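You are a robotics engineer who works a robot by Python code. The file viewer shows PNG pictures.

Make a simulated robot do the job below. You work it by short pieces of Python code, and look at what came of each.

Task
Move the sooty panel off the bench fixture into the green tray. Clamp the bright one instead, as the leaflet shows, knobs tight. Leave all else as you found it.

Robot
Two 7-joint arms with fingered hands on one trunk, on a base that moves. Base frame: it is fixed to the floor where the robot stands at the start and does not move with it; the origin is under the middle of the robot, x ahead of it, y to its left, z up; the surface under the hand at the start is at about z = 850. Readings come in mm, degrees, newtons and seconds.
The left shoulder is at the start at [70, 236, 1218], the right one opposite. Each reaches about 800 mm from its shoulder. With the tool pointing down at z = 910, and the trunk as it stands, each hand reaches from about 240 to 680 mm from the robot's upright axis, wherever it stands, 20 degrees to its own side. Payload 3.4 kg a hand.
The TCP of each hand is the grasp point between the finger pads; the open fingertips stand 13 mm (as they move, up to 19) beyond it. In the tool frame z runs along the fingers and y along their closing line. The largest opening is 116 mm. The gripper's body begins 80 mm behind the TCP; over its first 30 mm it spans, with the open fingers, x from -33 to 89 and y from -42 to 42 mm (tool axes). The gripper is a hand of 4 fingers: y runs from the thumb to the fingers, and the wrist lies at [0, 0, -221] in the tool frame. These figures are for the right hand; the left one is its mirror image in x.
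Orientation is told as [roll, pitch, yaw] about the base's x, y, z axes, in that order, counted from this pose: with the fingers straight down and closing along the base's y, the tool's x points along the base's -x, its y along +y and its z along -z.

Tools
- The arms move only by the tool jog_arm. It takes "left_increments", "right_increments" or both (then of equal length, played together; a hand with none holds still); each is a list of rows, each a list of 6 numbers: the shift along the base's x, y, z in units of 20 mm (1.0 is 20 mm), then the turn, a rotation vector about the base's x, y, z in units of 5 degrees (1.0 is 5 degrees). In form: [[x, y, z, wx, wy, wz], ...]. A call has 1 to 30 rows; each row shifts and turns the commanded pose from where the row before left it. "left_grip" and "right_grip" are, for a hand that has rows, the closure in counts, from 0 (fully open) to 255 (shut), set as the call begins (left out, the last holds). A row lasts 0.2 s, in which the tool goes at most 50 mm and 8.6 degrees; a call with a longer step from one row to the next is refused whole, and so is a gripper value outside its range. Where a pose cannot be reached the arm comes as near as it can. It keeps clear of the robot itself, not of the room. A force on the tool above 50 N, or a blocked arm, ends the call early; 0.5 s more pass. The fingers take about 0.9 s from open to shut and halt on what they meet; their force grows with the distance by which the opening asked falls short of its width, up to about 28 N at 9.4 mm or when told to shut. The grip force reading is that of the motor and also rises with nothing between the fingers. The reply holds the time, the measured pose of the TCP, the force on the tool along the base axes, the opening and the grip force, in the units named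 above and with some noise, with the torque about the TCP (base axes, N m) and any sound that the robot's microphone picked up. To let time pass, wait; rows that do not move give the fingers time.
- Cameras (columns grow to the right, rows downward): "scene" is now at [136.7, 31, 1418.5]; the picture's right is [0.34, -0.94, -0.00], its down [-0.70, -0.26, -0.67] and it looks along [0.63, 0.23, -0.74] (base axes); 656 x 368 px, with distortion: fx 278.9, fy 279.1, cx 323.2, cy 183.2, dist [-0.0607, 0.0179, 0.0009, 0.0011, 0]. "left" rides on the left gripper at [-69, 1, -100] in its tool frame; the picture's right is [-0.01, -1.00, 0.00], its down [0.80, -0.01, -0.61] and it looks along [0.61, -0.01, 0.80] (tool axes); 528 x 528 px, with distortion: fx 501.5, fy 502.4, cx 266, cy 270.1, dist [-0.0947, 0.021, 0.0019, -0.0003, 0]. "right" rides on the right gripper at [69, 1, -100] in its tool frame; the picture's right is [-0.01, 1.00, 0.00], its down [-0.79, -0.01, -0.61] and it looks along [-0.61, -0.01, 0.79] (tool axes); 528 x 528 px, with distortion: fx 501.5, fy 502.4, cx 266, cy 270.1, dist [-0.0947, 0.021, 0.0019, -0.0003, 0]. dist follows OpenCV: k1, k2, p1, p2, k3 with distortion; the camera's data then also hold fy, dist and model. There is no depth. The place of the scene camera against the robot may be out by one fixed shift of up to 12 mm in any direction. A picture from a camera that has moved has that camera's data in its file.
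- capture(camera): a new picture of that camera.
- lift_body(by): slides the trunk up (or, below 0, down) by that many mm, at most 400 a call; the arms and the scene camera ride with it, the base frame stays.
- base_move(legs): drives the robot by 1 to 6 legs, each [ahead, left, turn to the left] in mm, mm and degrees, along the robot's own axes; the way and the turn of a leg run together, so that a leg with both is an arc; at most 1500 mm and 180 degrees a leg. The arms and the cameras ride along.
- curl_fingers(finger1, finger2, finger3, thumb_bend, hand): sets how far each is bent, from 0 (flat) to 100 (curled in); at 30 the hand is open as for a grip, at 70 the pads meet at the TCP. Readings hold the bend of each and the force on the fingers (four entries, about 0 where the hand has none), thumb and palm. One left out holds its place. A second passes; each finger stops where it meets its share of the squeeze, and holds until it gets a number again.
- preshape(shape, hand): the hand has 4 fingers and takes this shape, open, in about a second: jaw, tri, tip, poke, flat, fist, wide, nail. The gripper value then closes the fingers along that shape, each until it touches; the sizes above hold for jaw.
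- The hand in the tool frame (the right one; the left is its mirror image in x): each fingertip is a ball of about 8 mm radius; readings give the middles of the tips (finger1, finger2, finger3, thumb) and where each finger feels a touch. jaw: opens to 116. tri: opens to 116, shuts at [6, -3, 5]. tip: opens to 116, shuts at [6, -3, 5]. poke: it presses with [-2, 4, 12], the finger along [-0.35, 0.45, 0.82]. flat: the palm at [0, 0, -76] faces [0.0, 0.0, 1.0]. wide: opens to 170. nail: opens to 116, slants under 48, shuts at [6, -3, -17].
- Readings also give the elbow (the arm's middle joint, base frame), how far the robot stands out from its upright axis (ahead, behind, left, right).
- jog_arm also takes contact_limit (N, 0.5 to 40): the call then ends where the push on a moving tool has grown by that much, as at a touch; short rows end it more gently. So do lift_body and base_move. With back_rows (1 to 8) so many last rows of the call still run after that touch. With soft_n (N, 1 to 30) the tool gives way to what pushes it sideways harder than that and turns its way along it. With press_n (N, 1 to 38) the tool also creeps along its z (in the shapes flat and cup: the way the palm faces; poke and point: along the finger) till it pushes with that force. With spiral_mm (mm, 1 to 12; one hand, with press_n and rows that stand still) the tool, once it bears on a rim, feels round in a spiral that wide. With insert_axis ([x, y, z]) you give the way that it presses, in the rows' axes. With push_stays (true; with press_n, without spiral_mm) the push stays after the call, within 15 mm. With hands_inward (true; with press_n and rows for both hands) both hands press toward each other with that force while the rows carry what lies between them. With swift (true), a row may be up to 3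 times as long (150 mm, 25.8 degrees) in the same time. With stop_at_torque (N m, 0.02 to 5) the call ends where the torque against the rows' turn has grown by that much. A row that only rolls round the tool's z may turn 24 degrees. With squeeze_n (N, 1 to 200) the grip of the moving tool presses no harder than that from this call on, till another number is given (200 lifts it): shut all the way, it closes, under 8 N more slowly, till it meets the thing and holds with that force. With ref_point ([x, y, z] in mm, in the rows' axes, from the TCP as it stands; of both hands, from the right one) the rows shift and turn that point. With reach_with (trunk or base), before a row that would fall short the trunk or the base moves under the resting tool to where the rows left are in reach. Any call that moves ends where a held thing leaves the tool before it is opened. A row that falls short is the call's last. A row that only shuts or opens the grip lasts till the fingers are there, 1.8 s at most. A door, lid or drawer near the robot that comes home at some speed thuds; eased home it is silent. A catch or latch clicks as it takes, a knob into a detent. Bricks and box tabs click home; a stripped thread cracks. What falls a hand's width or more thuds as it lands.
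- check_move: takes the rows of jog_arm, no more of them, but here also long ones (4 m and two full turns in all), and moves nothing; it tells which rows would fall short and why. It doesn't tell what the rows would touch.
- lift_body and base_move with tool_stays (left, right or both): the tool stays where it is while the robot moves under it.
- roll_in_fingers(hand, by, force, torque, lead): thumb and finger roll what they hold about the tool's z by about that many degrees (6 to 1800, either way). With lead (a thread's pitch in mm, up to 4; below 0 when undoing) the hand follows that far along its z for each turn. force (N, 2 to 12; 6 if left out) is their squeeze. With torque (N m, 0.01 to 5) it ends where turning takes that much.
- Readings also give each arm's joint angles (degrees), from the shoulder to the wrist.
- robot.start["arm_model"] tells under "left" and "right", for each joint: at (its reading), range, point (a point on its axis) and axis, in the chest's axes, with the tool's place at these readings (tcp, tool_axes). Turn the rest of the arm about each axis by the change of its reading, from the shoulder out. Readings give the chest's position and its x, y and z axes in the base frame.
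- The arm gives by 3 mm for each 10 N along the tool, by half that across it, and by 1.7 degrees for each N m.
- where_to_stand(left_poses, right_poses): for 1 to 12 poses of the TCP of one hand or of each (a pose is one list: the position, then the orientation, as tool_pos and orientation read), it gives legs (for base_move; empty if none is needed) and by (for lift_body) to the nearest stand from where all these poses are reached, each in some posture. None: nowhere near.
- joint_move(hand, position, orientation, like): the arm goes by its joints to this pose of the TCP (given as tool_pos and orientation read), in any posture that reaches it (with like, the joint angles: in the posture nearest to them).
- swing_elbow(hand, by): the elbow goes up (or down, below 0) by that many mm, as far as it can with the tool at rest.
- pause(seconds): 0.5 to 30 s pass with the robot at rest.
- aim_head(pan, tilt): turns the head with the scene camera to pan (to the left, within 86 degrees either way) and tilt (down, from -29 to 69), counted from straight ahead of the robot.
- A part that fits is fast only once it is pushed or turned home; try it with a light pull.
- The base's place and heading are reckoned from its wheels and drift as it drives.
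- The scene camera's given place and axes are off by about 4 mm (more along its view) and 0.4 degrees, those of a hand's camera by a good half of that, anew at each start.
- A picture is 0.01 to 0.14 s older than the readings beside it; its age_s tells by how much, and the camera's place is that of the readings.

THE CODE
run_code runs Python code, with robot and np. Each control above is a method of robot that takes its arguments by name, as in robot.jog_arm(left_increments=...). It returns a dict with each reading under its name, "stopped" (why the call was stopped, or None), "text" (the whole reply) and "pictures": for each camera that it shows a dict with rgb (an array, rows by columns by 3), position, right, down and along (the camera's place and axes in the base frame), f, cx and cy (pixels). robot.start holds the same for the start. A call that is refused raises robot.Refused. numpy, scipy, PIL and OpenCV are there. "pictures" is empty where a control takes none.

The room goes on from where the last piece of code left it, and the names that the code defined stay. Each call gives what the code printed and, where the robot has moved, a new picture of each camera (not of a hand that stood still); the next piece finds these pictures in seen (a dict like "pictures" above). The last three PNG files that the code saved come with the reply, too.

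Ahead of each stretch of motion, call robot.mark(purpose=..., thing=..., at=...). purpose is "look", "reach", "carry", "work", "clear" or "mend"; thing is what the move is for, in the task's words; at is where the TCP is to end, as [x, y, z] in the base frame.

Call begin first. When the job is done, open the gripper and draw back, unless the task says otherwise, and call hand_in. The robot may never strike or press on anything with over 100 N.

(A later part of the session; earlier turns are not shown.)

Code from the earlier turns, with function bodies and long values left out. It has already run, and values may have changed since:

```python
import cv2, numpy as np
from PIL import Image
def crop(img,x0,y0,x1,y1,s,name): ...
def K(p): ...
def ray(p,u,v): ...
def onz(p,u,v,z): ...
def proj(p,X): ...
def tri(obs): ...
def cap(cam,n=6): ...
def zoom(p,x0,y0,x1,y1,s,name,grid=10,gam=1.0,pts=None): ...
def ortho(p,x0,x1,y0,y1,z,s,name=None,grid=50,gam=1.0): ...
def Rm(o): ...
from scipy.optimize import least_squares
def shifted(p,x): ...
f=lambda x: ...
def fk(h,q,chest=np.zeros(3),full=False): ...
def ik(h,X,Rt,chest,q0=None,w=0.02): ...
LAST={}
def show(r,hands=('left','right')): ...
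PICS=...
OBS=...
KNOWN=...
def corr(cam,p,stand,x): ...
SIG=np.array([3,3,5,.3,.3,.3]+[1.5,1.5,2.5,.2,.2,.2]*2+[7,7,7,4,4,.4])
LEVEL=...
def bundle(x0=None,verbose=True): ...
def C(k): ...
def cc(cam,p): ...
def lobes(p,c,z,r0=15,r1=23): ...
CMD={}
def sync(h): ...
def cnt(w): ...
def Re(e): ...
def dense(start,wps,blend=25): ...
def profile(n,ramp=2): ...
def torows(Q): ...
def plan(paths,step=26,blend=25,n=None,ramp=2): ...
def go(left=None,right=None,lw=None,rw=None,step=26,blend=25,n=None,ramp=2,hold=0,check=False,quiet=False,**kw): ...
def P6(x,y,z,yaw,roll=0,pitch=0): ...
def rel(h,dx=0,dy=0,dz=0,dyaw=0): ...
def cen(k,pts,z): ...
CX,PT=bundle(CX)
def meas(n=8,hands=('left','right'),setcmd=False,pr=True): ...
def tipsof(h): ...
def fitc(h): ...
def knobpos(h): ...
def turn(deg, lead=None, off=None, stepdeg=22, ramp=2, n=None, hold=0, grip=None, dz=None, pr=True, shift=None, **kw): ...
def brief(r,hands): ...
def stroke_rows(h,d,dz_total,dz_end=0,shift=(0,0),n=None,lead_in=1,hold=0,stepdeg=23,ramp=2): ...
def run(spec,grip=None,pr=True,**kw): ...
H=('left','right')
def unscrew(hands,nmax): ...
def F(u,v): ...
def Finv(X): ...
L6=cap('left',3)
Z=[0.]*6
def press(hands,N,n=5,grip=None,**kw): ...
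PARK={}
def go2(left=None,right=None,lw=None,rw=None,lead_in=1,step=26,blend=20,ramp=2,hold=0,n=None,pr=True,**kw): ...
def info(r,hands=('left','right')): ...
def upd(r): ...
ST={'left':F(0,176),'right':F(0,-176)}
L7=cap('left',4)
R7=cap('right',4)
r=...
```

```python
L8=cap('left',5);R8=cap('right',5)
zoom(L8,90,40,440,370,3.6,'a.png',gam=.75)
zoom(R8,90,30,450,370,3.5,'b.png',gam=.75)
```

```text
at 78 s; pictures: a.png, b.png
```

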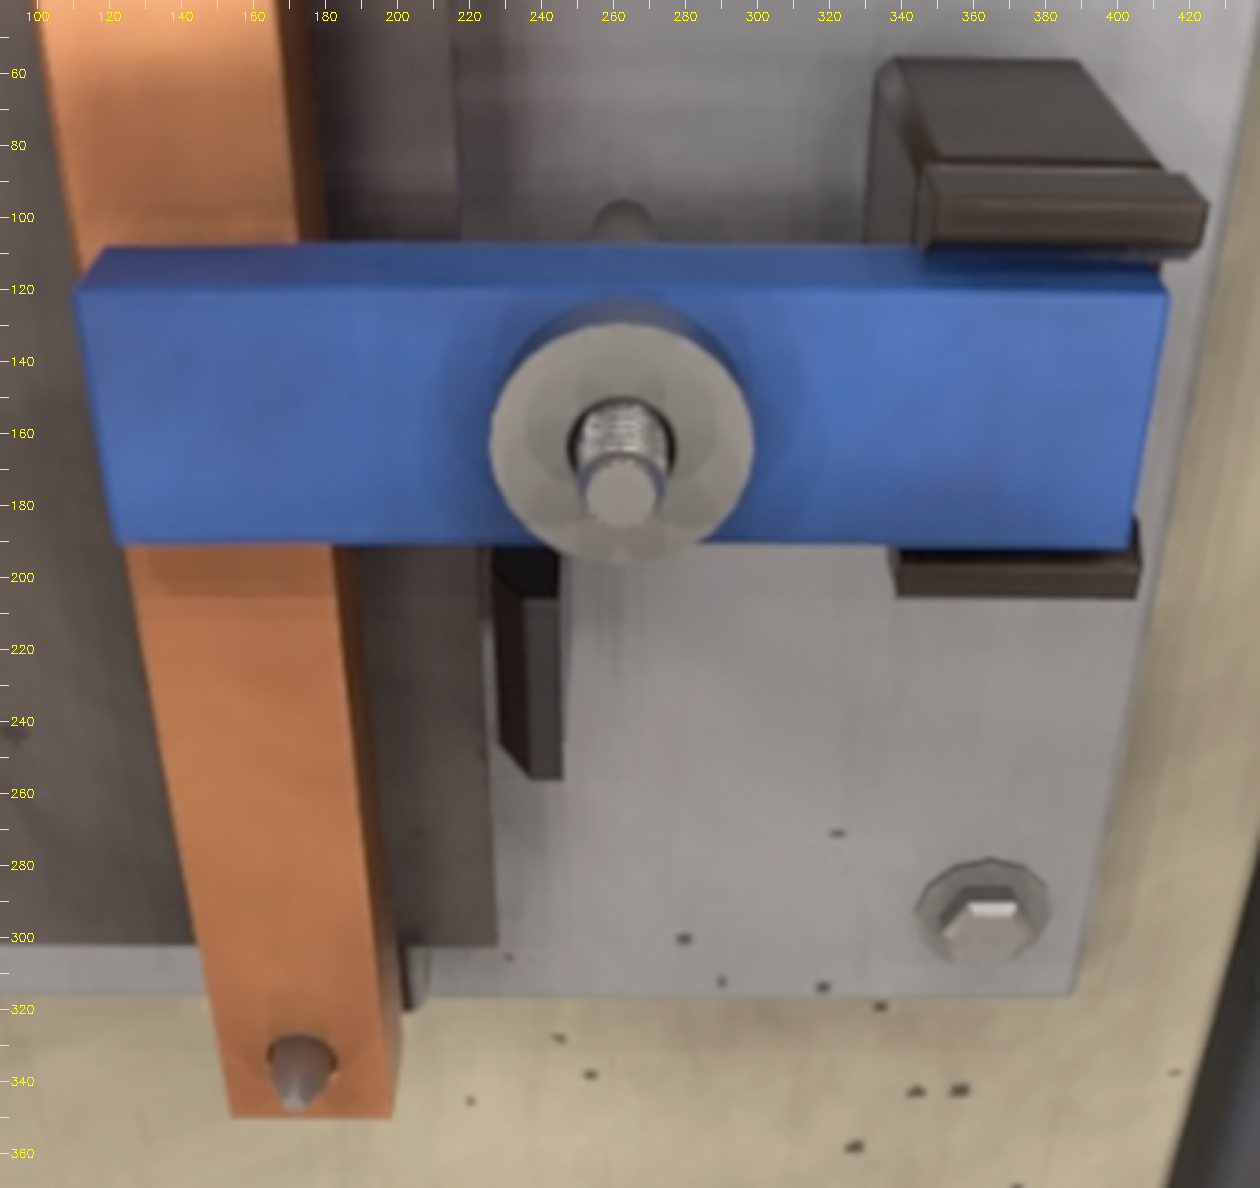

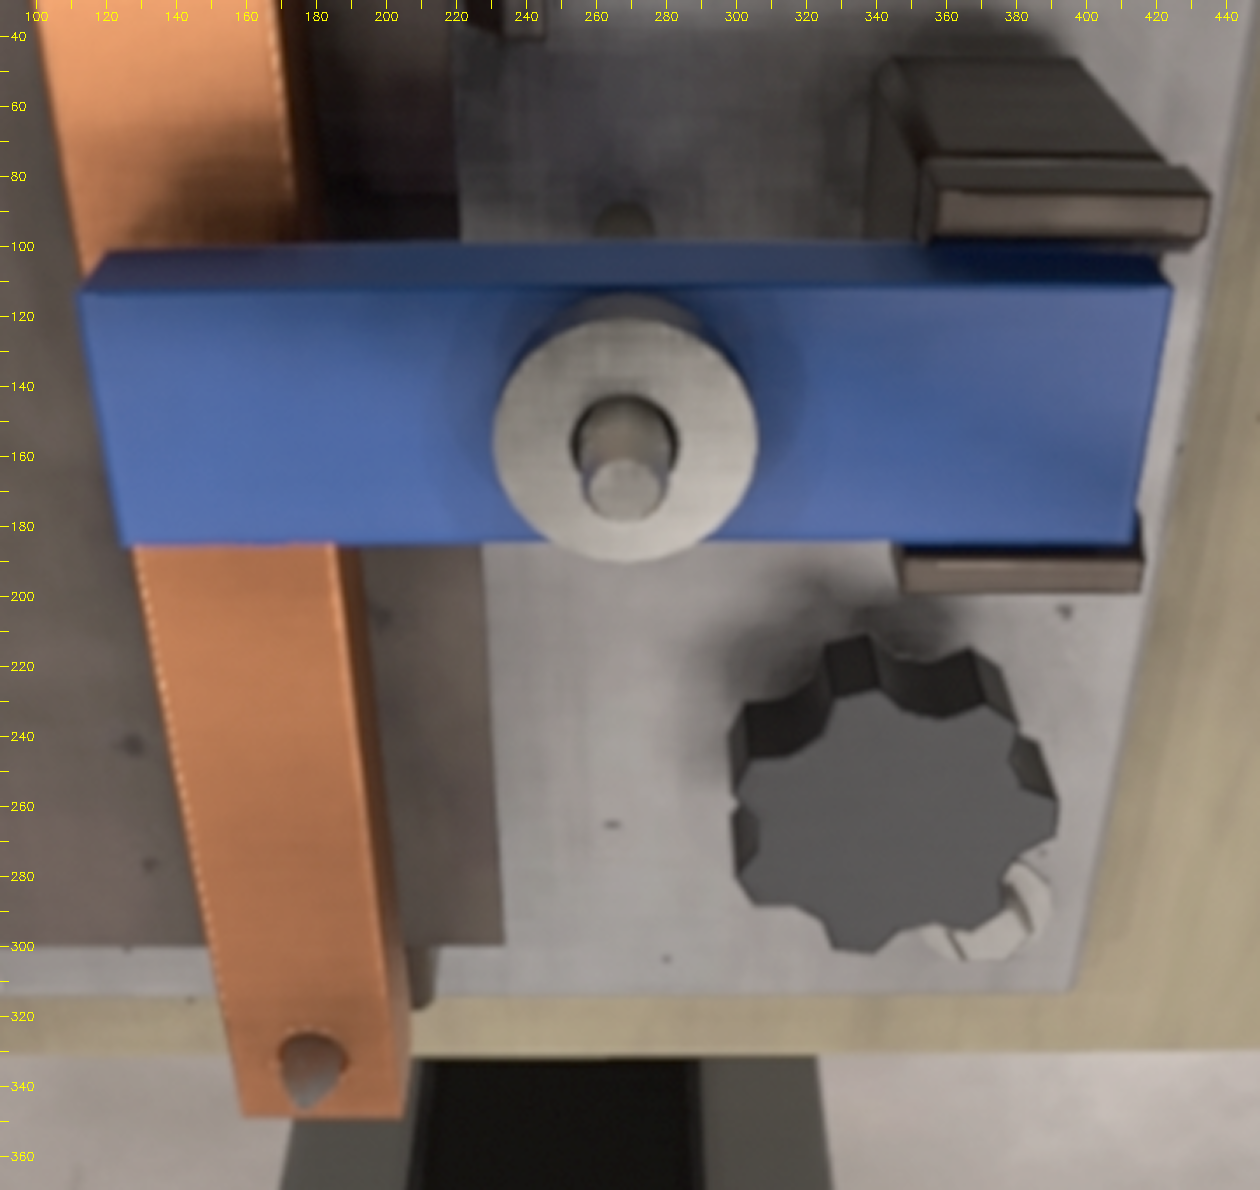

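```python
PICS.update({'L8':('left',L8,1),'R8':('right',R8,1)})
for n,u in {'boltLF':(363.5,299),'dowLF':(171.3,346),'strapL_heel':(414,120.7),'strapL_heelF':(403.3,192),'strapL_toeF':(121.7,191),'guideL':(245.5,256)}.items(): OBS[n]['L8']=u
OBS['strapL_toeN']={'L8':(110,120),'L1':(338.5,250)}
OBS['plate_LF']={'L8':(387.7,316.3),'L1':(140.5,13)}
OBS['panel_LF']={'L8':(227.7,302),'L1':(288.5,79)}
OBS['barL_Fo']={'L8':(198.3,350),'L1':(315.7,57.3)};OBS['barL_Fi']={'L8':(153.3,350),'L1':(355.5,57.7)}
OBS['spotL1']={'L8':(279.7,300.3),'L1':(243.5,34)};OBS['spotL2']={'L8':(322,271),'L1':(209.3,68.7),'L2':(122,208.5)}
OBS['strapR_toeN']['R8']=(124,185.3);OBS['strapR_heelF']['R8']=(424.3,111)
OBS['strapR_toeF']={'R2':(383,185),'R8':(112.3,113)};OBS['strapR_heelN']={'R2':(141,57),'R8':(413,184.3)}
OBS['dowRN']['R8']=(176.3,344.5)
OBS['lipR_N']={'R8':(415.5,198.7),'R2':(137,31)}
OBS['plate_RN']={'R8':(396,313.3),'S1':(396,289)}
del OBS['lipR_N']
LEVEL[-1]+=['strapL_toeN','strapR_toeF','strapR_heelN'];LEVEL[5]+=['plate_LF','spotL1','spotL2','plate_RN']
def bundle2(x0,verbose=True):
    names=[n for n in OBS if len(OBS[n])>1];keys=list(PICS)
    P0=[PT[n] if n in PT else tri([(corr(*PICS[k],x0),*v) for k,v in OBS[n].items()])[0] for n in names]
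    idx={k:[i for i,n in enumerate(names) if k in OBS[n]] for k in PICS}
    ob={k:np.array([OBS[names[i]][k] for i in idx[k]]) for k in PICS}
    lv=[[names.index(n) for n in g if n in names] for g in LEVEL];nk=len(keys)
    def cam(k,z):
        d=z[24:24+6*nk].reshape(-1,6)[keys.index(k)];return shifted(corr(*PICS[k],z[:24]),d)
    def f(z):
        x=z[:24];P=z[24+6*nk:].reshape(-1,3);res=[x/SIG,(z[24:24+6*nk].reshape(-1,6)/[.6,.6,.5,.08,.08,.08]).ravel()]
        for k in keys:
            if idx[k]: res.append(((proj(cam(k,z),P[idx[k]])-ob[k])/(0.5 if PICS[k][0]=='scene' else 0.7)).ravel())
        for k,X,u in KNOWN: res.append(((proj(corr(PICS[k][0],PICS[k][1],1,x),X)-u)/0.8).ravel())
        for g in lv: res.append((P[g,2]-P[g,2].mean())/0.5)
        return np.concatenate(res)
    s=least_squares(f,np.r_[x0,np.zeros(6*nk),np.ravel(P0)],loss='soft_l1',max_nfev=25)
    x=s.x[:24];P=dict(zip(names,s.x[24+6*nk:].reshape(-1,3)));cams={k:cam(k,s.x) for k in keys}
    if verbose:
        print('rms',np.sqrt(np.mean(s.fun**2)).round(2));print(x.round(2));print(dict(zip(keys,s.x[24:24+6*nk].reshape(-1,6).round(2).tolist())))
        for n in names: print(n,P[n].round(1),Finv(P[n]).round(1),{k:np.linalg.norm(proj(cams[k],P[n])[0]-v).round(1).item() for k,v in OBS[n].items()})
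    return x,P,cams
CX,PT,CAMS=bundle2(CX)
for k,w,s,e in (('L8',(262,162.7),(262,176.5),[(225.5,163),(298.7,163)]),('R8',(268.2,155.5),(268.2,169.5),[(230.5,156),(306,156)])):
    p=CAMS[k]
    for z in (923,924): print(k,'washer',onz(p,*w,z).round(1),np.linalg.norm(onz(p,*e[0],z)-onz(p,*e[1],z)).round(1))
    for z in (932,934,936): print(' stud',onz(p,*s,z).round(1))
```

```text
rms 0.51
[-0.36  0.46  2.52 -0.1  -0.19  0.2   1.31 -1.94 -0.89 -0.01  0.18  0.26  0.15  0.16  1.45 -0.06 -0.06  0.1   2.79  3.03 -7.01  0.9   1.56 -0.06]
{'S0': [0.07, 0.06, 0.15, 0.03, -0.02, 0.01], 'R0': [-0.05, -0.02, 0.17, -0.01, -0.0, -0.01], 'L0': [0.0, -0.0, 0.0, -0.0, 0.0, -0.0], 'S1': [0.11, 0.3, -0.06, 0.09, -0.0, 0.0], 'R1': [0.08, 0.11, 0.19, 0.02, -0.04, 0.02], 'L1': [0.1, -0.13, 0.2, 0.01, 0.02, 0.05], 'R2': [0.12, -0.07, -0.29, -0.01, 0.0, -0.04], 'L2': [-0.42, 0.19, 0.05, 0.01, 0.03, -0.02], 'L8': [-0.13, -0.45, -0.36, 0.0, 0.02, -0.03], 'R8': [0.05, -0.04, -0.12, 0.01, -0.03, 0.01]}
bh_nl [520.8 -59.5 871.6] [ -87.2 -371. ] {'S0': 0.1, 'R0': 0.1, 'S1': 0.2}
bh_fr [ 634.7 -252.9  871.6] [  21.8 -567.3] {'S0': 0.2, 'R0': 0.1, 'S1': 0.0}
bp_fl [663.7   5.3 871.5] [  57.3 -309.8] {'S0': 0.6, 'R0': 0.3, 'S1': 0.1}
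bp_fr [ 670.9 -314.6  871.6] [  56.4 -629.8] {'S0': 0.6, 'R0': 0.5, 'S1': 0.2}
bp_nl [484.2   1.5 871.5] [-122.2 -309.1] {'S0': 0.3, 'S1': 0.2}
bp_nr [ 491.4 -317.   871.6] [-123.1 -627.7] {'S0': 0.1, 'S1': 0.1}
weld_m [ 551.6 -156.9  873.9] [ -58.9 -469.2] {'S0': 0.2, 'R0': 0.1, 'S1': 0.1}
weld_r [ 553.  -231.5  874.3] [ -59.4 -543.8] {'S0': 0.1, 'R0': 0.1, 'S1': 0.2}
weld_l [550.3 -82.  872.9] [ -58.3 -394.3] {'S0': 0.5, 'R0': 0.1, 'S1': 0.2}
rib_nr [ 564.9 -241.2  893.4] [ -47.7 -553.8] {'S0': 0.4, 'R0': 0.1, 'S1': 0.6}
rib_nl [561.6 -72.4 893.3] [ -46.8 -384.9] {'S0': 0.3, 'R0': 0.3, 'S1': 0.2}
rib_fl [591.4 -71.9 893.3] [ -16.9 -385.2] {'R0': 0.3, 'S1': 0.5}
rib_fr [ 594.9 -240.5  893.4] [ -17.8 -553.8] {'R0': 0.3, 'S1': 0.6}
spot1 [ 745.9 -325.6  849. ] [ 131.1 -642.7] {'S0': 0.1, 'R0': 0.1, 'S1': 0.1}
spot2 [ 736.1 -333.4  849. ] [ 121.  -650.3] {'S0': 0.0, 'R0': 0.2, 'S1': 0.2}
spot3 [ 741.9 -231.2  849. ] [ 129.5 -548.2] {'S0': 0.1, 'R0': 0.1, 'S1': 0.2}
spot4 [750.1 116.  849.1] [ 146.5 -201.4] {'S0': 0.4, 'R1': 0.1, 'S1': 0.4, 'R2': 0.2}
st_h1 [949.2 159.5 874.6] [ 346.6 -162.9] {'S0': 0.2, 'R1': 0.2, 'S1': 0.1, 'R2': 0.2}
st_h2 [951.2 115.3 873.6] [ 347.5 -207.1] {'S0': 0.2, 'R1': 0.4, 'S1': 0.5, 'R2': 0.7}
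st_foot [931.9  91.4 849.1] [ 327.6 -230.6] {'S0': 0.3, 'R1': 0.2, 'S1': 0.3}
st_fr [968.   92.4 874. ] [ 363.7 -230.5] {'S0': 0.1, 'R1': 0.1, 'S1': 0.1}
leaf [808.5 179.6 853.1] [ 206.5 -139.3] {'S0': 0.2, 'R1': 0.1, 'S1': 0.3, 'R2': 0.2}
plate_RF [726.4  68.1 864.4] [ 121.5 -248.6] {'S0': 0.3, 'R1': 0.4, 'S1': 0.1, 'R2': 0.4}
knobL [594.3 489.9 950. ] [  0.2 176.3] {'S0': 1.0, 'S1': 1.4, 'L1': 0.4, 'L2': 0.4}
pinL [541.3 410.3 917.2] [-54.8  98.1] {'S0': 0.7, 'S1': 0.4, 'L1': 0.1}
dowLN [499.  445.4 913.4] [-96.2 134.3] {'S0': 0.1, 'S1': 0.5, 'L1': 0.3}
dowLF [690.9 450.3 913.8] [ 95.7 134.3] {'S1': 0.8, 'L1': 0.2, 'L8': 0.4}
boltLF [697.5 547.1 870.5] [104.7 231. ] {'S0': 0.1, 'S1': 0.4, 'L1': 0.7, 'L2': 1.2, 'L8': 0.4}
boltLN [488.3 542.1 870.5] [-104.5  231.2] {'S0': 0.5, 'S1': 1.5, 'L1': 0.3, 'L2': 0.7}
plate_LN [469.8 558.7 864.4] [-122.5  248.3] {'S0': 0.6, 'S1': 0.7, 'L1': 0.3}
strapL_heel [580.1 539.1 918.7] [-12.8 225.9] {'L1': 0.9, 'L2': 0.5, 'L8': 0.4}
knobR [602.2 137.3 950. ] [  -0.9 -176.3] {'S0': 0.1, 'S1': 0.3, 'R2': 0.1}
pinR [655.3 217.4 917.2] [ 54.2 -97.6] {'S0': 0.1, 'S1': 0.0}
dowRN [504.3 177.4 913.8] [ -97.8 -133.8] {'S0': 0.5, 'S1': 0.4, 'R8': 0.3}
dowRF [697.2 181.6 913.6] [  95.3 -134.4] {'S0': 0.9, 'S1': 1.4, 'R2': 0.4}
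boltRF [707.6  84.7 870.5] [ 103.2 -231.6] {'S0': 0.3, 'S1': 0.4, 'R2': 0.3}
boltRN [497.9  80.  870.5] [-106.6 -231. ] {'S0': 0.3, 'S1': 0.2}
strapL_heelF [606.4 539.8 918.5] [ 13.5 226. ] {'L1': 0.8, 'L2': 0.6, 'L8': 1.4}
strapL_toeF [608.3 440.6 918.7] [ 12.9 126.7] {'L1': 0.5, 'L2': 0.5, 'S1': 0.5, 'L8': 0.5}
guideL [649.1 483.9 900.2] [ 54.8 169. ] {'L1': 0.1, 'L2': 0.1, 'L8': 0.1}
strapR_toeN [587.8 187.2 918.5] [ -14.  -126.1] {'R2': 0.3, 'S1': 0.3, 'R8': 0.3}
strapR_heelF [616.3  87.3 918.6] [  11.9 -226.6] {'R2': 0.6, 'S1': 0.4, 'R8': 0.5}
strapL_toeN [582.5 440.1 918.6] [-12.9 126.9] {'L8': 0.2, 'L1': 0.4}
plate_LF [715.9 564.1 864. ] [123.6 247.5] {'L8': 1.3, 'L1': 1.4}
panel_LF [684.5 475.1 889.8] [ 89.9 159.3] {'L8': 0.1, 'L1': 0.1}
barL_Fo [701.2 461.6 906.3] [106.4 145.3] {'L8': 0.2, 'L1': 0.3}
barL_Fi [701.5 439.8 906.6] [106.1 123.6] {'L8': 0.5, 'L1': 0.6}
spotL1 [704.3 502.  864.6] [110.4 185.7] {'L8': 0.2, 'L1': 0.2}
spotL2 [683.4 523.7 864.6] [ 90.1 207.9] {'L8': 0.3, 'L1': 0.3, 'L2': 0.3}
strapR_toeF [613.9 187.4 918.6] [  12.1 -126.5] {'R2': 0.7, 'R8': 0.5}
strapR_heelN [590.1  86.6 918.7] [ -14.3 -226.8] {'R2': 0.4, 'R8': 0.4}
plate_RN [480.7  62.8 864.6] [-124.2 -247.7] {'R8': 0.3, 'S1': 0.4}
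L8 washer [594.6 489.9 923. ] 24.2
L8 washer [594.1 489.9 924. ] 24.0
 stud [595.1 489.9 932. ]
 stud [594.1 489.9 934. ]
 stud [593.1 489.9 936. ]
R8 washer [601.6 137.1 923. ] 24.6
R8 washer [602.1 137.1 924. ] 24.4
 stud [601.1 137.  932. ]
 stud [602. 137. 934.]
 stud [603.  137.1 936. ]
at 78 s; pictures: none, as the robot has not moved
```

```python
FC=np.array([598.2,313.5]);FY=1.33
ST={'left':np.array([594.2,489.9]),'right':np.array([602.2,137.1])}
r=go2([P6(*(ST['left']+[0,0]),955,181.4)],[P6(*(ST['right']+[0.7,-0.3]),954,181.4)],lw=36,rw=36,lead_in=0,step=8)
print(r['left_bend'],r['right_bend'])
```

```text
t 79.4 stopped None []
  left [594.9, 490.6, 954.9] [0.1, 0.0, -178.8] cmd [594.2 489.9 955.  181.4] F [0.7, -0.5, -0.6] T [-0.01, 0.02, 0.01] w 39.9 ff [0.0, 0.1, 0.0, 0.0, 0.0] 
      tips [[-19.7, 26.3, -15.8], [18.6, 25.6, -16.0], [19.2, -26.4, -14.9], [-19.1, -26.4, -16.4]] q [38.4, 84.3, -43.8, 126.1, -96.8, 88.2, 131.0]
  right [601.8, 136.4, 953.8] [-0.3, -0.1, -178.6] cmd [602.9 136.8 954.  181.4] F [1.2, 0.2, -0.2] T [0.0, 0.0, -0.02] w 39.3 ff [0.0, 0.0, 0.1, 0.0, 0.1] 
      tips [[19.5, 27.4, -14.6], [-19.4, 26.3, -16.0], [-18.7, -25.9, -16.3], [19.7, -25.5, -15.6]] q [89.0, 24.5, -95.5, 111.7, -93.1, 84.4, -3.9]
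[60.0, 60.0, 60.0, 48.0] [60.0, 60.0, 60.0, 48.0]
at 79 s; pictures: scene, right, left
```

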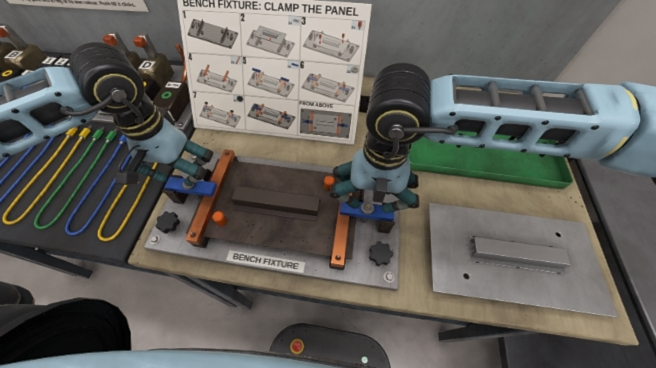

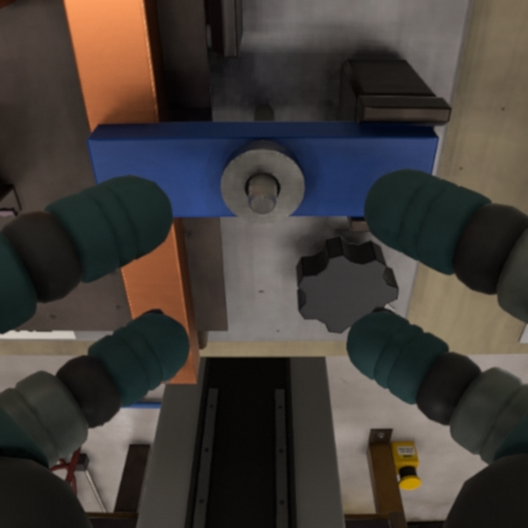

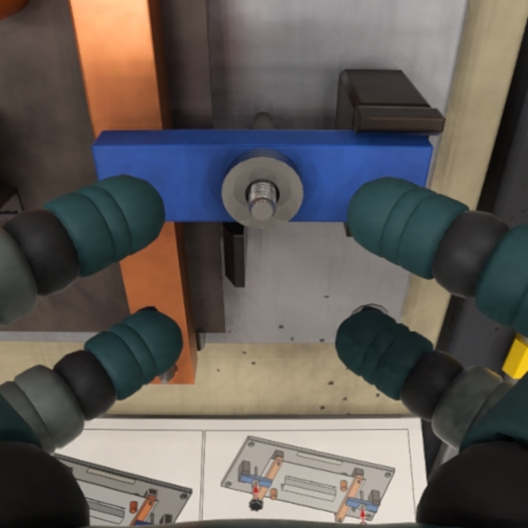

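```python
def tcp_for(h,xy,yaw,off):
    return np.array(xy[:2])-(Rm([0,0,yaw])@np.r_[off[:2],0])[:2]
NOFF={'left':np.array([-19.4,-0.3]),'right':np.array([19.5,0.8])}
sync('left');sync('right')
W={h:tcp_for(h,ST[h],181.3,NOFF[h]) for h in H};print(W)
r=go2([P6(*W['left'],934,181.3),P6(*W['left'],914,181.3)],[P6(*W['right'],934,181.3),P6(*W['right'],914,181.3)],lead_in=0,step=10,blend=8)
r=press(H,3,6,pr=False);info(r)
```

```text
{'left': array([613.60181282, 490.04021149]), 'right': array([582.68686925, 137.45739108])}
t 81.4 stopped None []
  left [614.6, 491.8, 912.8] [-0.4, -0.2, -178.9] cmd [613.6 490.  914.  181.3] F [0.0, -0.4, -0.2] T [0.02, -0.03, 0.01] w 36.0 ff [0.0, 0.0, 0.0, 0.0, 0.0] 
      tips [[-19.3, 25.4, -16.8], [19.8, 25.5, -16.8], [18.0, -24.8, -17.1], [-19.2, -25.1, -15.1]] q [36.1, 77.6, -47.0, 119.8, -104.0, 86.5, 129.6]
  right [583.0, 136.8, 913.6] [0.3, 0.0, -178.6] cmd [582.7 137.5 914.  181.3] F [-0.3, -0.1, -0.1] T [0.01, 0.02, 0.02] w 35.4 ff [0.1, 0.0, 0.0, 0.0, 0.0] 
      tips [[18.8, 24.6, -17.4], [-19.1, 25.4, -17.2], [-20.1, -25.2, -17.3], [19.1, -24.8, -16.9]] q [85.6, 23.4, -100.3, 113.3, -98.7, 80.8, -0.2]
t 82.7 stopped None []
  left [612.8, 489.9, 911.7] [-0.4, -0.2, -178.9] cmd [612.8 489.9 911.7 181.1] F [-0.12, -0.08, 1.53] T [0.0, 0.06, 0.0] w 33.7 ff [1.4, 0.1, 0.0, 0.0, 1.1] 
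      tips [[-19.3, 25.4, -16.8], [19.8, 25.5, -16.8], [18.0, -24.8, -17.1], [-19.2, -25.2, -17.2]] q [36.0, 77.4, -47.1, 119.6, -104.2, 86.4, 129.6]
  right [583.6, 137.9, 911.8] [0.2, 0.1, -178.5] cmd [583.6 137.9 911.8 181.5] F [-0.12, 0.13, 1.32] T [0.03, -0.09, -0.02] w 34.7 ff [1.0, 0.0, 0.1, 0.0, 2.5] 
      tips [[18.8, 24.6, -17.4], [-19.1, 25.4, -17.2], [-20.1, -25.2, -17.3], [19.1, -24.8, -16.9]] q [85.4, 23.2, -100.5, 113.2, -99.1, 80.5, -0.2]
at 83 s; pictures: scene, right, left
```

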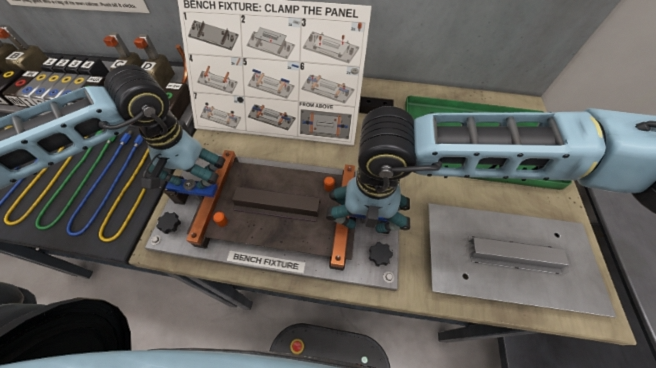

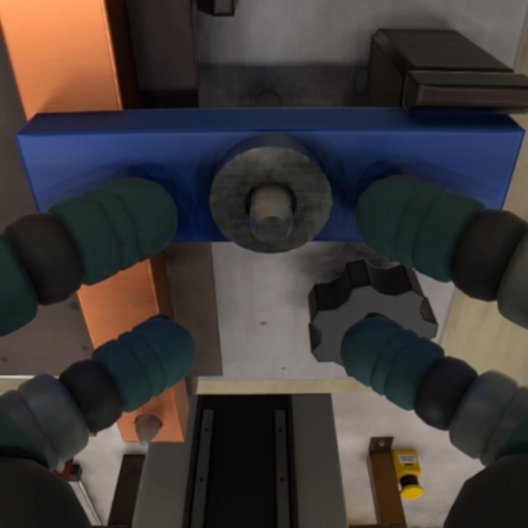

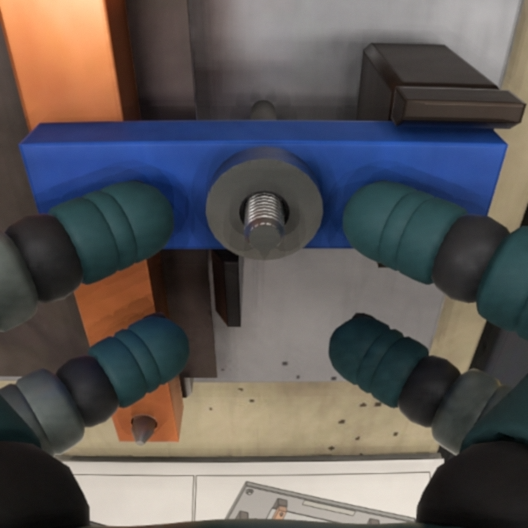

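```python
CMD['left'][[0,1,3,4,5]]=[613.7,490.6,0,0,181.3];CMD['right'][[0,1,3,4,5]]=[583.2,137.4,0,0,181.3]
def press(hands,N,n=5,grip=None,rows=None,pr=True,**kw):
    r=run({h:((rows or [])+[Z]*n,CMD[h]) for h in hands},grip=grip,press_n=N,pr=False,**kw)
    for h in hands: CMD[h][2]=r[h+'_tool_pos'][2]
    if pr: info(r,hands)
    return r
r=press(H,3,4,grip=0,squeeze_n=5)
WG={h:CMD[h].copy() for h in H}
L9=cap('left',4);R9=cap('right',4)
robot.mark(purpose='carry',thing='washers',at=[*F(65+19,205),858])
r=go2([rel('left',dz=26)],[rel('right',dz=26)],lead_in=0,step=8,ramp=1)
L10=cap('left',4);R10=cap('right',4)
Image.fromarray(np.hstack([L9['rgb'],R9['rgb']])).save('a.png')
```

```text
t 84.1 stopped None []
  left [613.8, 490.6, 911.3] [-0.4, -0.2, -178.9] cmd [613.7 490.6 911.3 181.3] F [0.18, 0.13, 2.52] T [0.01, 0.05, -0.03] w 14.6 ff [0.8, 0.0, 0.0, 0.0, 1.8] 
      tips [[-19.5, 18.7, -17.7], [18.7, 7.8, -17.4], [19.4, -7.8, -16.8], [-18.8, -18.1, -18.2]] q [35.9, 77.5, -47.2, 119.6, -104.2, 86.3, 129.6]
  right [582.5, 138.4, 911.9] [0.2, 0.1, -178.6] cmd [583.2 137.4 911.9 181.3] F [-0.07, 0.35, 2.88] T [-0.01, -0.1, 0.01] w 13.3 ff [1.8, 0.1, 0.0, 0.1, 2.5] 
      tips [[18.9, 19.2, -16.9], [-19.1, 8.3, -16.9], [-18.8, -8.1, -16.6], [19.4, -18.6, -16.9]] q [85.4, 23.2, -100.6, 113.2, -99.1, 80.5, -0.2]
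t 85.7 stopped None []
  left [613.8, 489.6, 937.6] [-0.4, -0.2, -178.9] cmd [613.7 490.6 937.3 181.3] F [0.0, -0.7, 0.2] T [0.01, 0.01, 0.02] w 0.0 ff [0.0, 0.0, 0.0, 0.0, 0.1] 
      tips [[-19.3, 6.7, -16.7], [18.7, 5.1, -16.5], [19.0, -5.9, -15.8], [-19.2, -7.4, -16.8]] q [38.0, 78.5, -45.1, 121.1, -101.3, 89.4, 129.9]
  right [582.7, 136.6, 936.5] [0.3, 0.0, -178.6] cmd [583.2 137.4 937.9 181.3] F [-0.4, 0.5, 1.1] T [0.01, 0.02, 0.05] w 0.0 ff [0.0, 0.0, 0.1, 0.0, 0.0] 
      tips [[18.5, 6.9, -16.9], [-19.1, 6.5, -15.4], [-19.2, -7.3, -16.8], [18.7, -6.4, -16.9]] q [87.5, 23.8, -98.0, 114.4, -95.9, 82.9, -0.2]
at 86 s; pictures: scene, right, left, a.png
```

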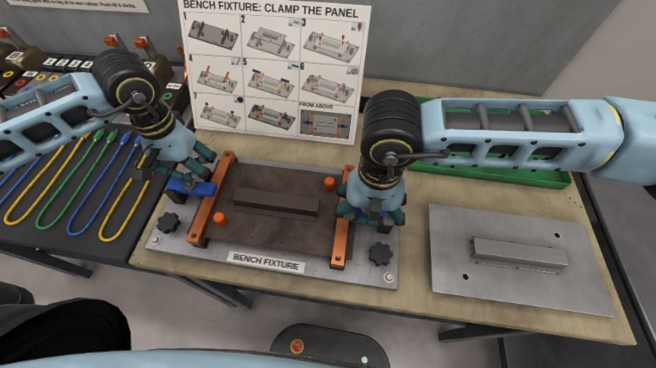

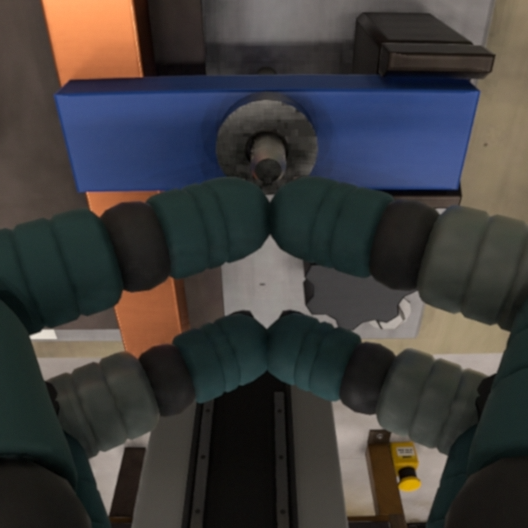

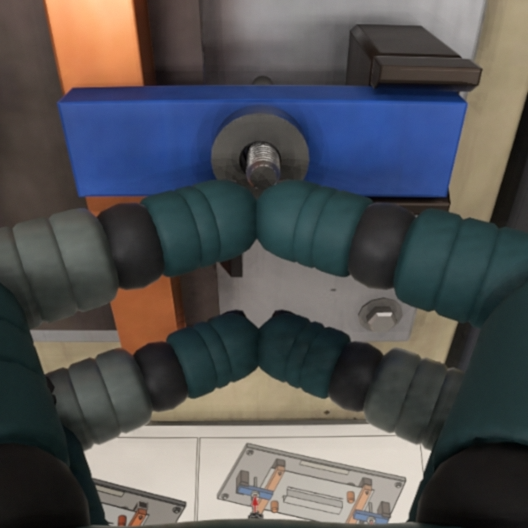

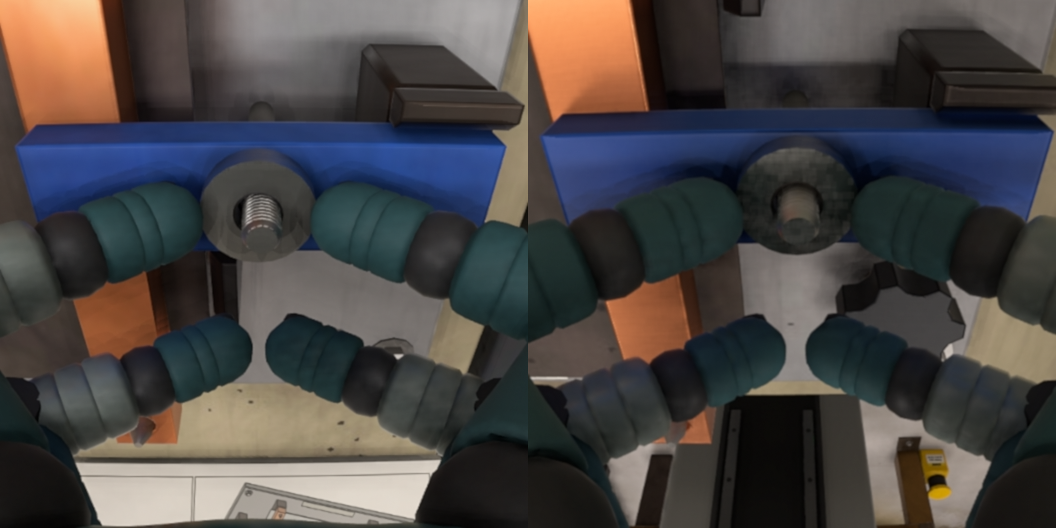

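```python
robot.mark(purpose='mend',thing='washers',at=[613.7,490.6,912])
r=go2([rel('left',dz=-24.5)],[rel('right',dz=-25)],lw=35,rw=35,lead_in=1,step=9,ramp=1,squeeze_n=8)
r=press(H,3,4)
r=press(H,3,8,grip=0,squeeze_n=8)
print(r['left_touch'],r['right_touch'])
L9=cap('left',4);R9=cap('right',4)
zoom(L9,130,120,400,400,4,'a.png',gam=.6)
```

```text
t 87.8 stopped None []
  left [613.0, 490.2, 913.3] [-0.4, -0.2, -178.9] cmd [613.7 490.6 912.8 181.3] F [0.6, -0.2, 0.6] T [0.0, 0.02, 0.01] w 34.7 ff [0.1, 0.1, 0.0, 0.1, 0.0] 
      tips [[-19.3, 25.4, -16.7], [19.0, 25.2, -17.1], [18.4, -25.2, -17.5], [-18.9, -25.0, -17.4]] q [35.8, 77.5, -46.8, 119.9, -104.1, 86.5, 129.8]
  right [582.7, 137.0, 911.2] [0.3, 0.3, -178.7] cmd [583.2 137.4 912.9 181.3] F [2.1, -0.3, 5.0] T [0.06, -0.07, 0.0] w 34.3 ff [2.1, 0.0, 0.0, 0.1, 2.7] 
      tips [[18.5, 25.6, -17.9], [-18.6, 25.7, -17.0], [-19.2, -24.1, -17.1], [18.8, -25.1, -17.3]] q [85.2, 23.3, -100.4, 113.3, -99.3, 80.7, -0.1]
t 88.8 stopped None []
  left [614.0, 490.9, 911.7] [-0.4, -0.2, -178.9] cmd [613.7 490.6 911.7 181.3] F [0.05, 0.04, 1.92] T [0.0, 0.08, 0.0] w 33.6 ff [2.4, 0.0, 0.1, 0.0, 1.6] 
      tips [[-19.3, 25.4, -16.7], [19.0, 25.2, -17.1], [18.4, -25.2, -17.5], [-18.9, -25.0, -17.4]] q [35.7, 77.4, -46.9, 119.7, -104.3, 86.4, 129.6]
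  right [582.8, 136.6, 911.5] [0.3, 0.3, -178.7] cmd [583.2 137.4 911.5 181.3] F [-0.23, -0.03, 3.67] T [0.08, -0.11, 0.03] w 35.1 ff [1.6, 0.0, 0.1, 0.0, 2.8] 
      tips [[18.5, 25.6, -17.9], [-18.6, 25.7, -17.0], [-19.2, -24.1, -17.1], [18.8, -25.1, -17.3]] q [85.2, 23.4, -100.4, 113.3, -99.3, 80.7, -0.2]
t 91.0 stopped None []
  left [612.7, 489.7, 910.7] [-0.4, -0.2, -178.9] cmd [613.7 490.6 910.7 181.3] F [0.2, 0.29, 2.45] T [0.01, 0.02, 0.01] w 14.0 ff [2.6, 0.0, 0.0, 0.1, 2.5] 
      tips [[-18.8, 16.2, -18.9], [19.4, 6.9, -18.7], [18.4, -6.2, -17.9], [-20.4, -18.1, -18.8]] q [35.6, 77.4, -46.9, 119.9, -104.4, 86.3, 129.8]
  right [582.4, 136.7, 911.6] [0.4, 0.2, -178.7] cmd [583.2 137.4 911.6 181.3] F [-0.57, 0.03, 2.67] T [0.0, -0.08, 0.04] w 10.9 ff [2.8, 0.1, 0.0, 0.0, 3.1] 
      tips [[19.0, 16.1, -17.9], [-18.4, 7.2, -19.1], [-18.7, -6.5, -19.1], [19.0, -14.8, -18.1]] q [85.2, 23.4, -100.3, 113.3, -99.2, 80.8, -0.2]
[[-17.1, 10.7, -15.1], None, None, [-16.9, -12.7, -14.7]] [[21.0, 11.9, -14.3], None, None, [20.5, -10.8, -14.3]]
at 91 s; pictures: scene, right, left, a.png
```

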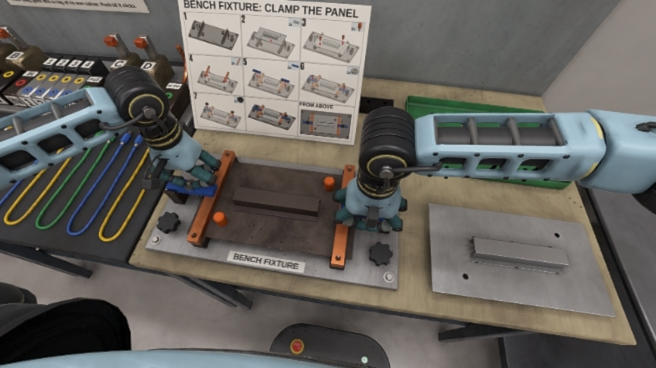

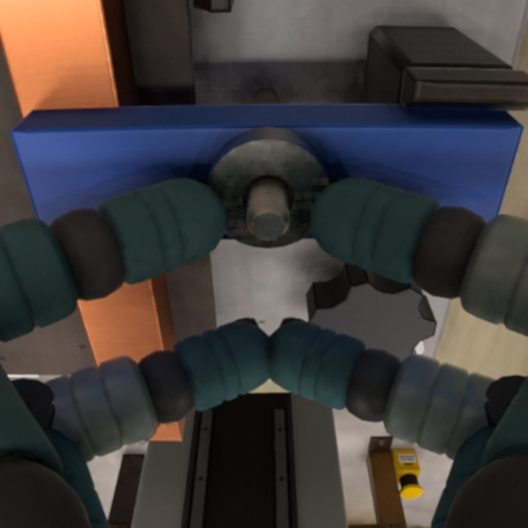

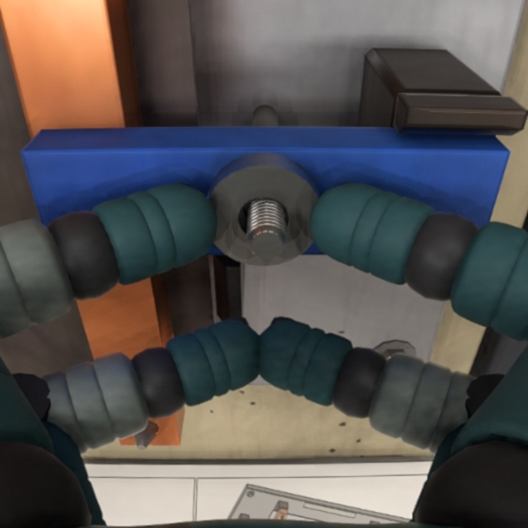

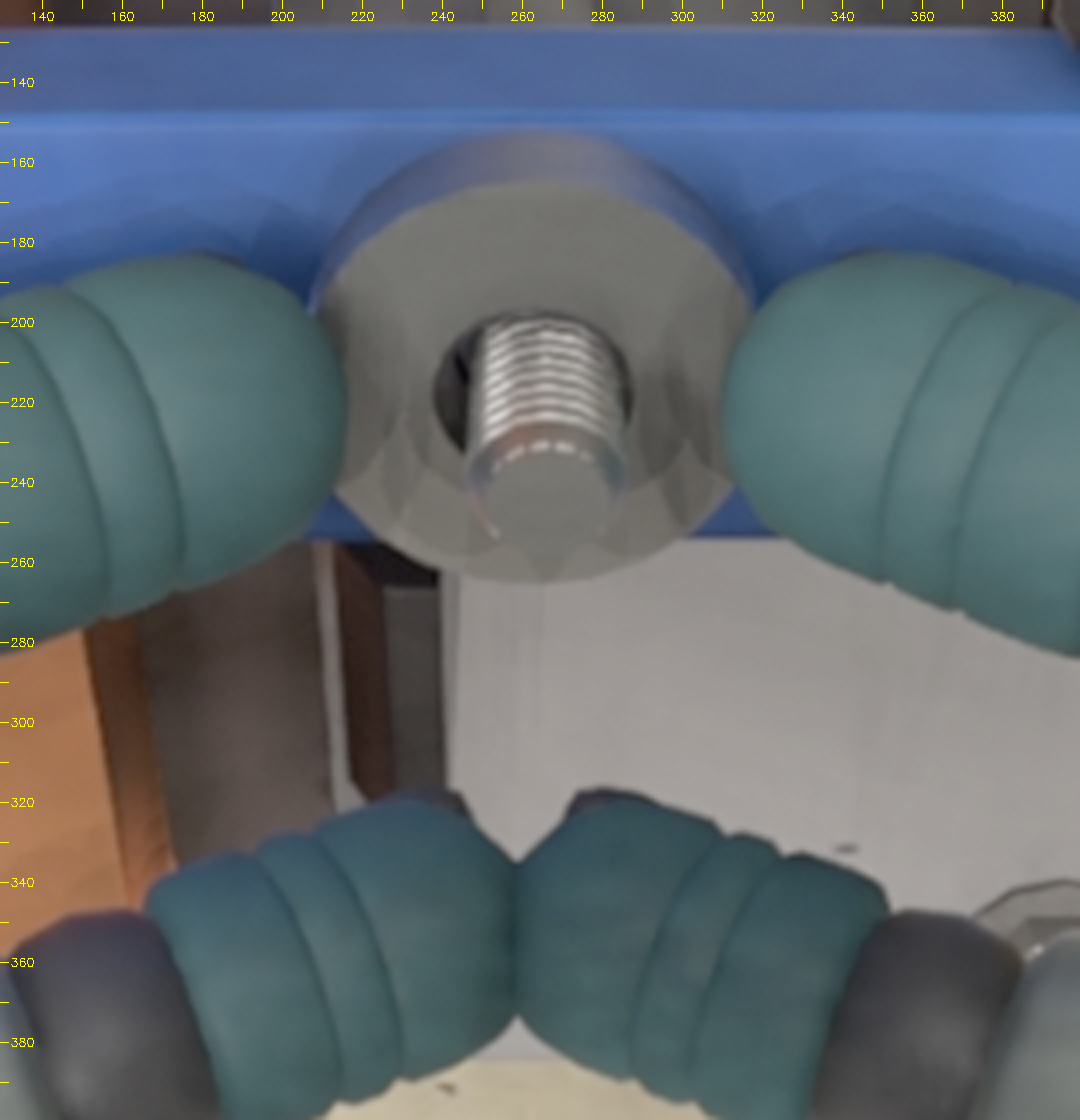

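```python
r=go2([rel('left',dz=38)],[rel('right',dz=38)],lw=36,rw=36,lead_in=2,step=14,ramp=1,pr=False)
for h in H:
    r=robot.preshape(shape='tip',hand=h);upd(r)
r=go2([rel('left',dz=-9)],[rel('right',dz=-9)],lw=34,rw=34,lead_in=2,step=5,ramp=1)
print(r['left_bend'])
```

```text
t 97.9 stopped None []
  left [613.8, 488.9, 940.1] [-0.4, -0.2, -178.9] cmd [613.7 490.6 939.7 181.3] F [-0.3, -0.2, 0.2] T [0.0, 0.04, -0.01] w 33.3 ff [0.0, 0.0, 0.0, 0.1, 0.0] 
      tips [[-19.4, 25.1, 5.3], [18.7, 25.6, 4.3], [19.0, -25.5, 4.9], [-19.0, -25.3, 5.0]] q [37.9, 78.5, -44.5, 121.4, -101.1, 89.9, 130.1]
  right [582.2, 136.8, 941.0] [0.4, 0.0, -178.5] cmd [583.2 137.4 940.6 181.3] F [0.2, -0.7, 0.0] T [-0.01, 0.02, -0.03] w 35.3 ff [0.1, 0.0, 0.0, 0.0, 0.0] 
      tips [[19.5, 25.6, 4.2], [-18.3, 25.1, 5.7], [-19.1, -25.1, 4.2], [19.0, -24.6, 3.6]] q [87.6, 24.0, -97.4, 114.7, -95.6, 83.6, -0.1]
[58.0, 58.0, 58.0, 59.0]
at 98 s; pictures: scene, right, left
```

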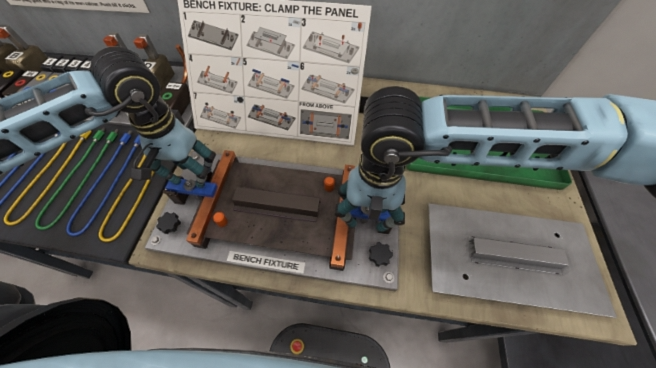

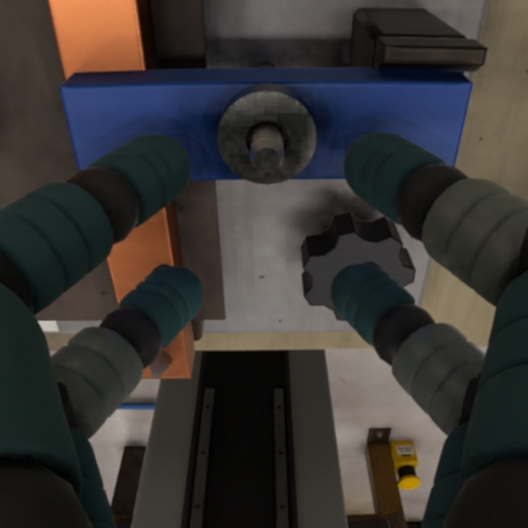

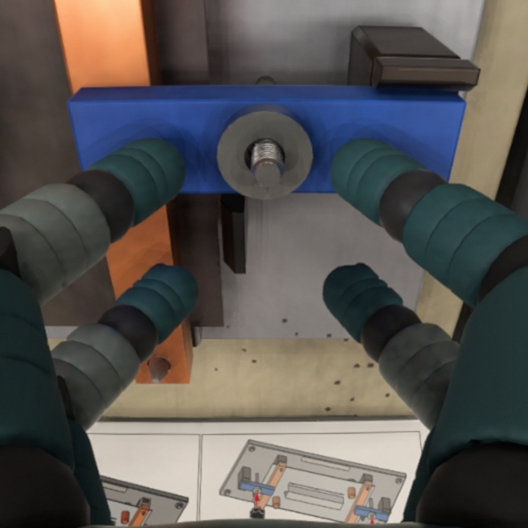

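```python
r=press(H,2,5,rows=[[0,0,-.2,0,0,0],[0,0,-.15,0,0,0],[0,0,-.05,0,0,0]])
r=go2([rel('left',dz=0.5)],[rel('right',dz=0.5)],lw=0,rw=0,lead_in=0,n=1,hold=5,squeeze_n=10)
print(r['left_touch'],r['right_touch'])
L9=cap('left',4);R9=cap('right',4)
```

```text
t 99.7 stopped None []
  left [612.6, 489.1, 933.8] [-0.3, -0.3, -178.9] cmd [613.7 490.6 933.8 181.3] F [0.54, 0.26, 4.74] T [0.01, 0.02, -0.02] w 33.3 ff [1.8, 0.1, 0.0, 0.1, 0.7] 
      tips [[-19.4, 25.1, 5.3], [18.7, 25.6, 4.3], [19.0, -25.5, 4.9], [-19.0, -25.3, 5.0]] q [37.4, 78.2, -44.8, 120.9, -101.7, 89.3, 129.9]
  right [582.1, 137.6, 934.2] [0.2, 0.2, -178.6] cmd [583.2 137.4 934.2 181.3] F [-0.12, -0.2, 4.71] T [-0.01, -0.08, -0.03] w 33.2 ff [1.6, 0.0, 0.0, 0.0, 2.4] 
      tips [[19.1, 25.4, 4.7], [-18.3, 25.1, 5.7], [-19.1, -25.1, 4.2], [19.0, -25.1, 5.0]] q [87.0, 23.8, -98.0, 114.4, -96.6, 82.9, -0.1]
t 101.5 stopped None []
  left [612.8, 489.3, 934.7] [-0.4, -0.2, -178.9] cmd [613.7 490.6 934.3 181.3] F [0.03, 0.38, 0.9] T [0.03, 0.06, -0.04] w 12.4 ff [2.7, 0.0, 0.0, 0.0, 2.6] 
      tips [[-18.2, 13.4, 4.0], [19.1, 6.7, 4.5], [19.0, -4.8, 4.2], [-18.6, -16.6, 4.2]] q [37.4, 78.3, -44.8, 121.1, -101.6, 89.3, 130.0]
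  right [582.1, 137.3, 934.0] [0.3, 0.0, -178.6] cmd [583.2 137.4 934.7 181.3] F [0.03, 0.28, 0.42] T [0.01, 0.03, 0.04] w 14.3 ff [0.0, 0.0, 0.1, 0.0, 0.1] 
      tips [[19.0, 19.3, 5.4], [-18.3, 5.9, 4.1], [-18.4, -7.5, 4.8], [19.1, -19.0, 4.8]] q [87.0, 23.8, -98.0, 114.4, -96.5, 83.0, -0.2]
Traceback (most recent call last):
  File "code38", line 4, in <module>
    print(r['left_touch'],r['right_touch'])
                          ~^^^^^^^^^^^^^^^
KeyError: 'right_touch'
at 102 s; pictures: scene, right, left
```

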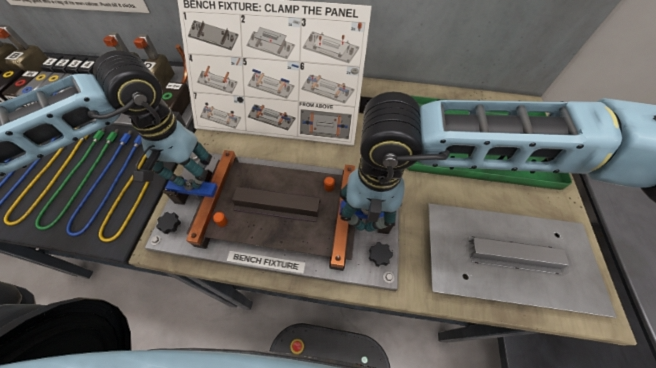

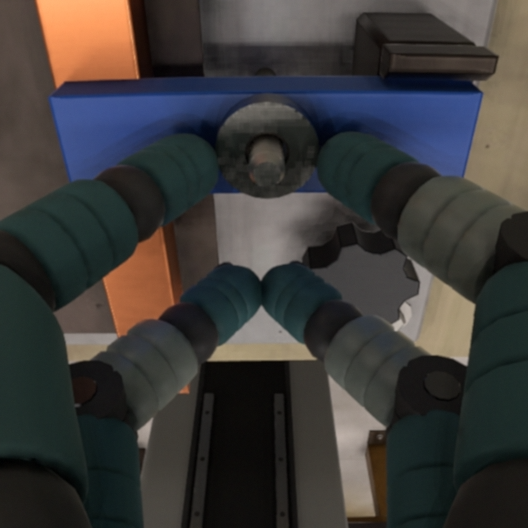

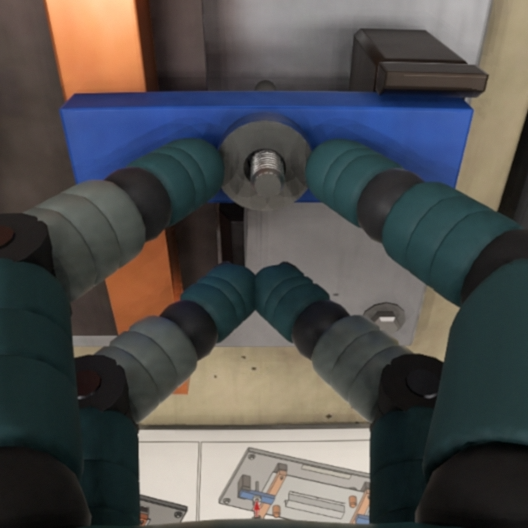

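```python
r=robot.pause(seconds=0.8);upd(r);info(r);print(r.get('left_touch'),r.get('right_touch'),r['left_grasp_force'],r['right_grasp_force'],r['left_bend'],r['right_bend'])
L9=cap('left',4);R9=cap('right',4)
zoom(L9,140,80,400,330,4,'a.png',gam=.6);zoom(R9,140,80,400,330,4,'b.png',gam=.6)
```

```text
t 102.5 stopped None []
  left [612.9, 488.3, 936.0] [-0.4, -0.2, -178.9] cmd [613.7 490.6 934.3 181.3] F [-0.3, -0.26, 4.56] T [-0.01, 0.07, 0.0] w 10.4 ff [6.8, 0.1, 0.0, 0.1, 6.8] 
      tips [[-19.0, 10.3, 3.5], [19.1, 6.7, 4.5], [18.9, -3.9, 4.4], [-18.7, -13.3, 2.8]] q [37.6, 78.2, -44.8, 121.0, -101.5, 89.6, 130.0]
  right [582.6, 137.8, 935.5] [0.3, 0.1, -178.6] cmd [583.2 137.4 934.7 181.3] F [-0.72, -0.17, 2.0] T [-0.03, -0.07, -0.03] w 12.1 ff [2.9, 0.0, 0.1, 0.0, 1.5] 
      tips [[19.5, 13.2, 2.8], [-19.1, 4.9, 3.8], [-19.4, -7.1, 3.8], [18.9, -13.8, 3.0]] q [87.1, 23.8, -97.9, 114.4, -96.5, 83.1, 0.0]
[[-16.5, 10.0, 11.1], None, None, [-18.5, -12.8, 9.8]] [[18.8, 11.1, 9.3], None, None, [19.9, -11.4, 9.5]] 10.3 6.0 [70.0, 71.0, 72.0, 64.0] [67.0, 71.0, 71.0, 64.0]
at 103 s; pictures: scene, a.png, b.png
```

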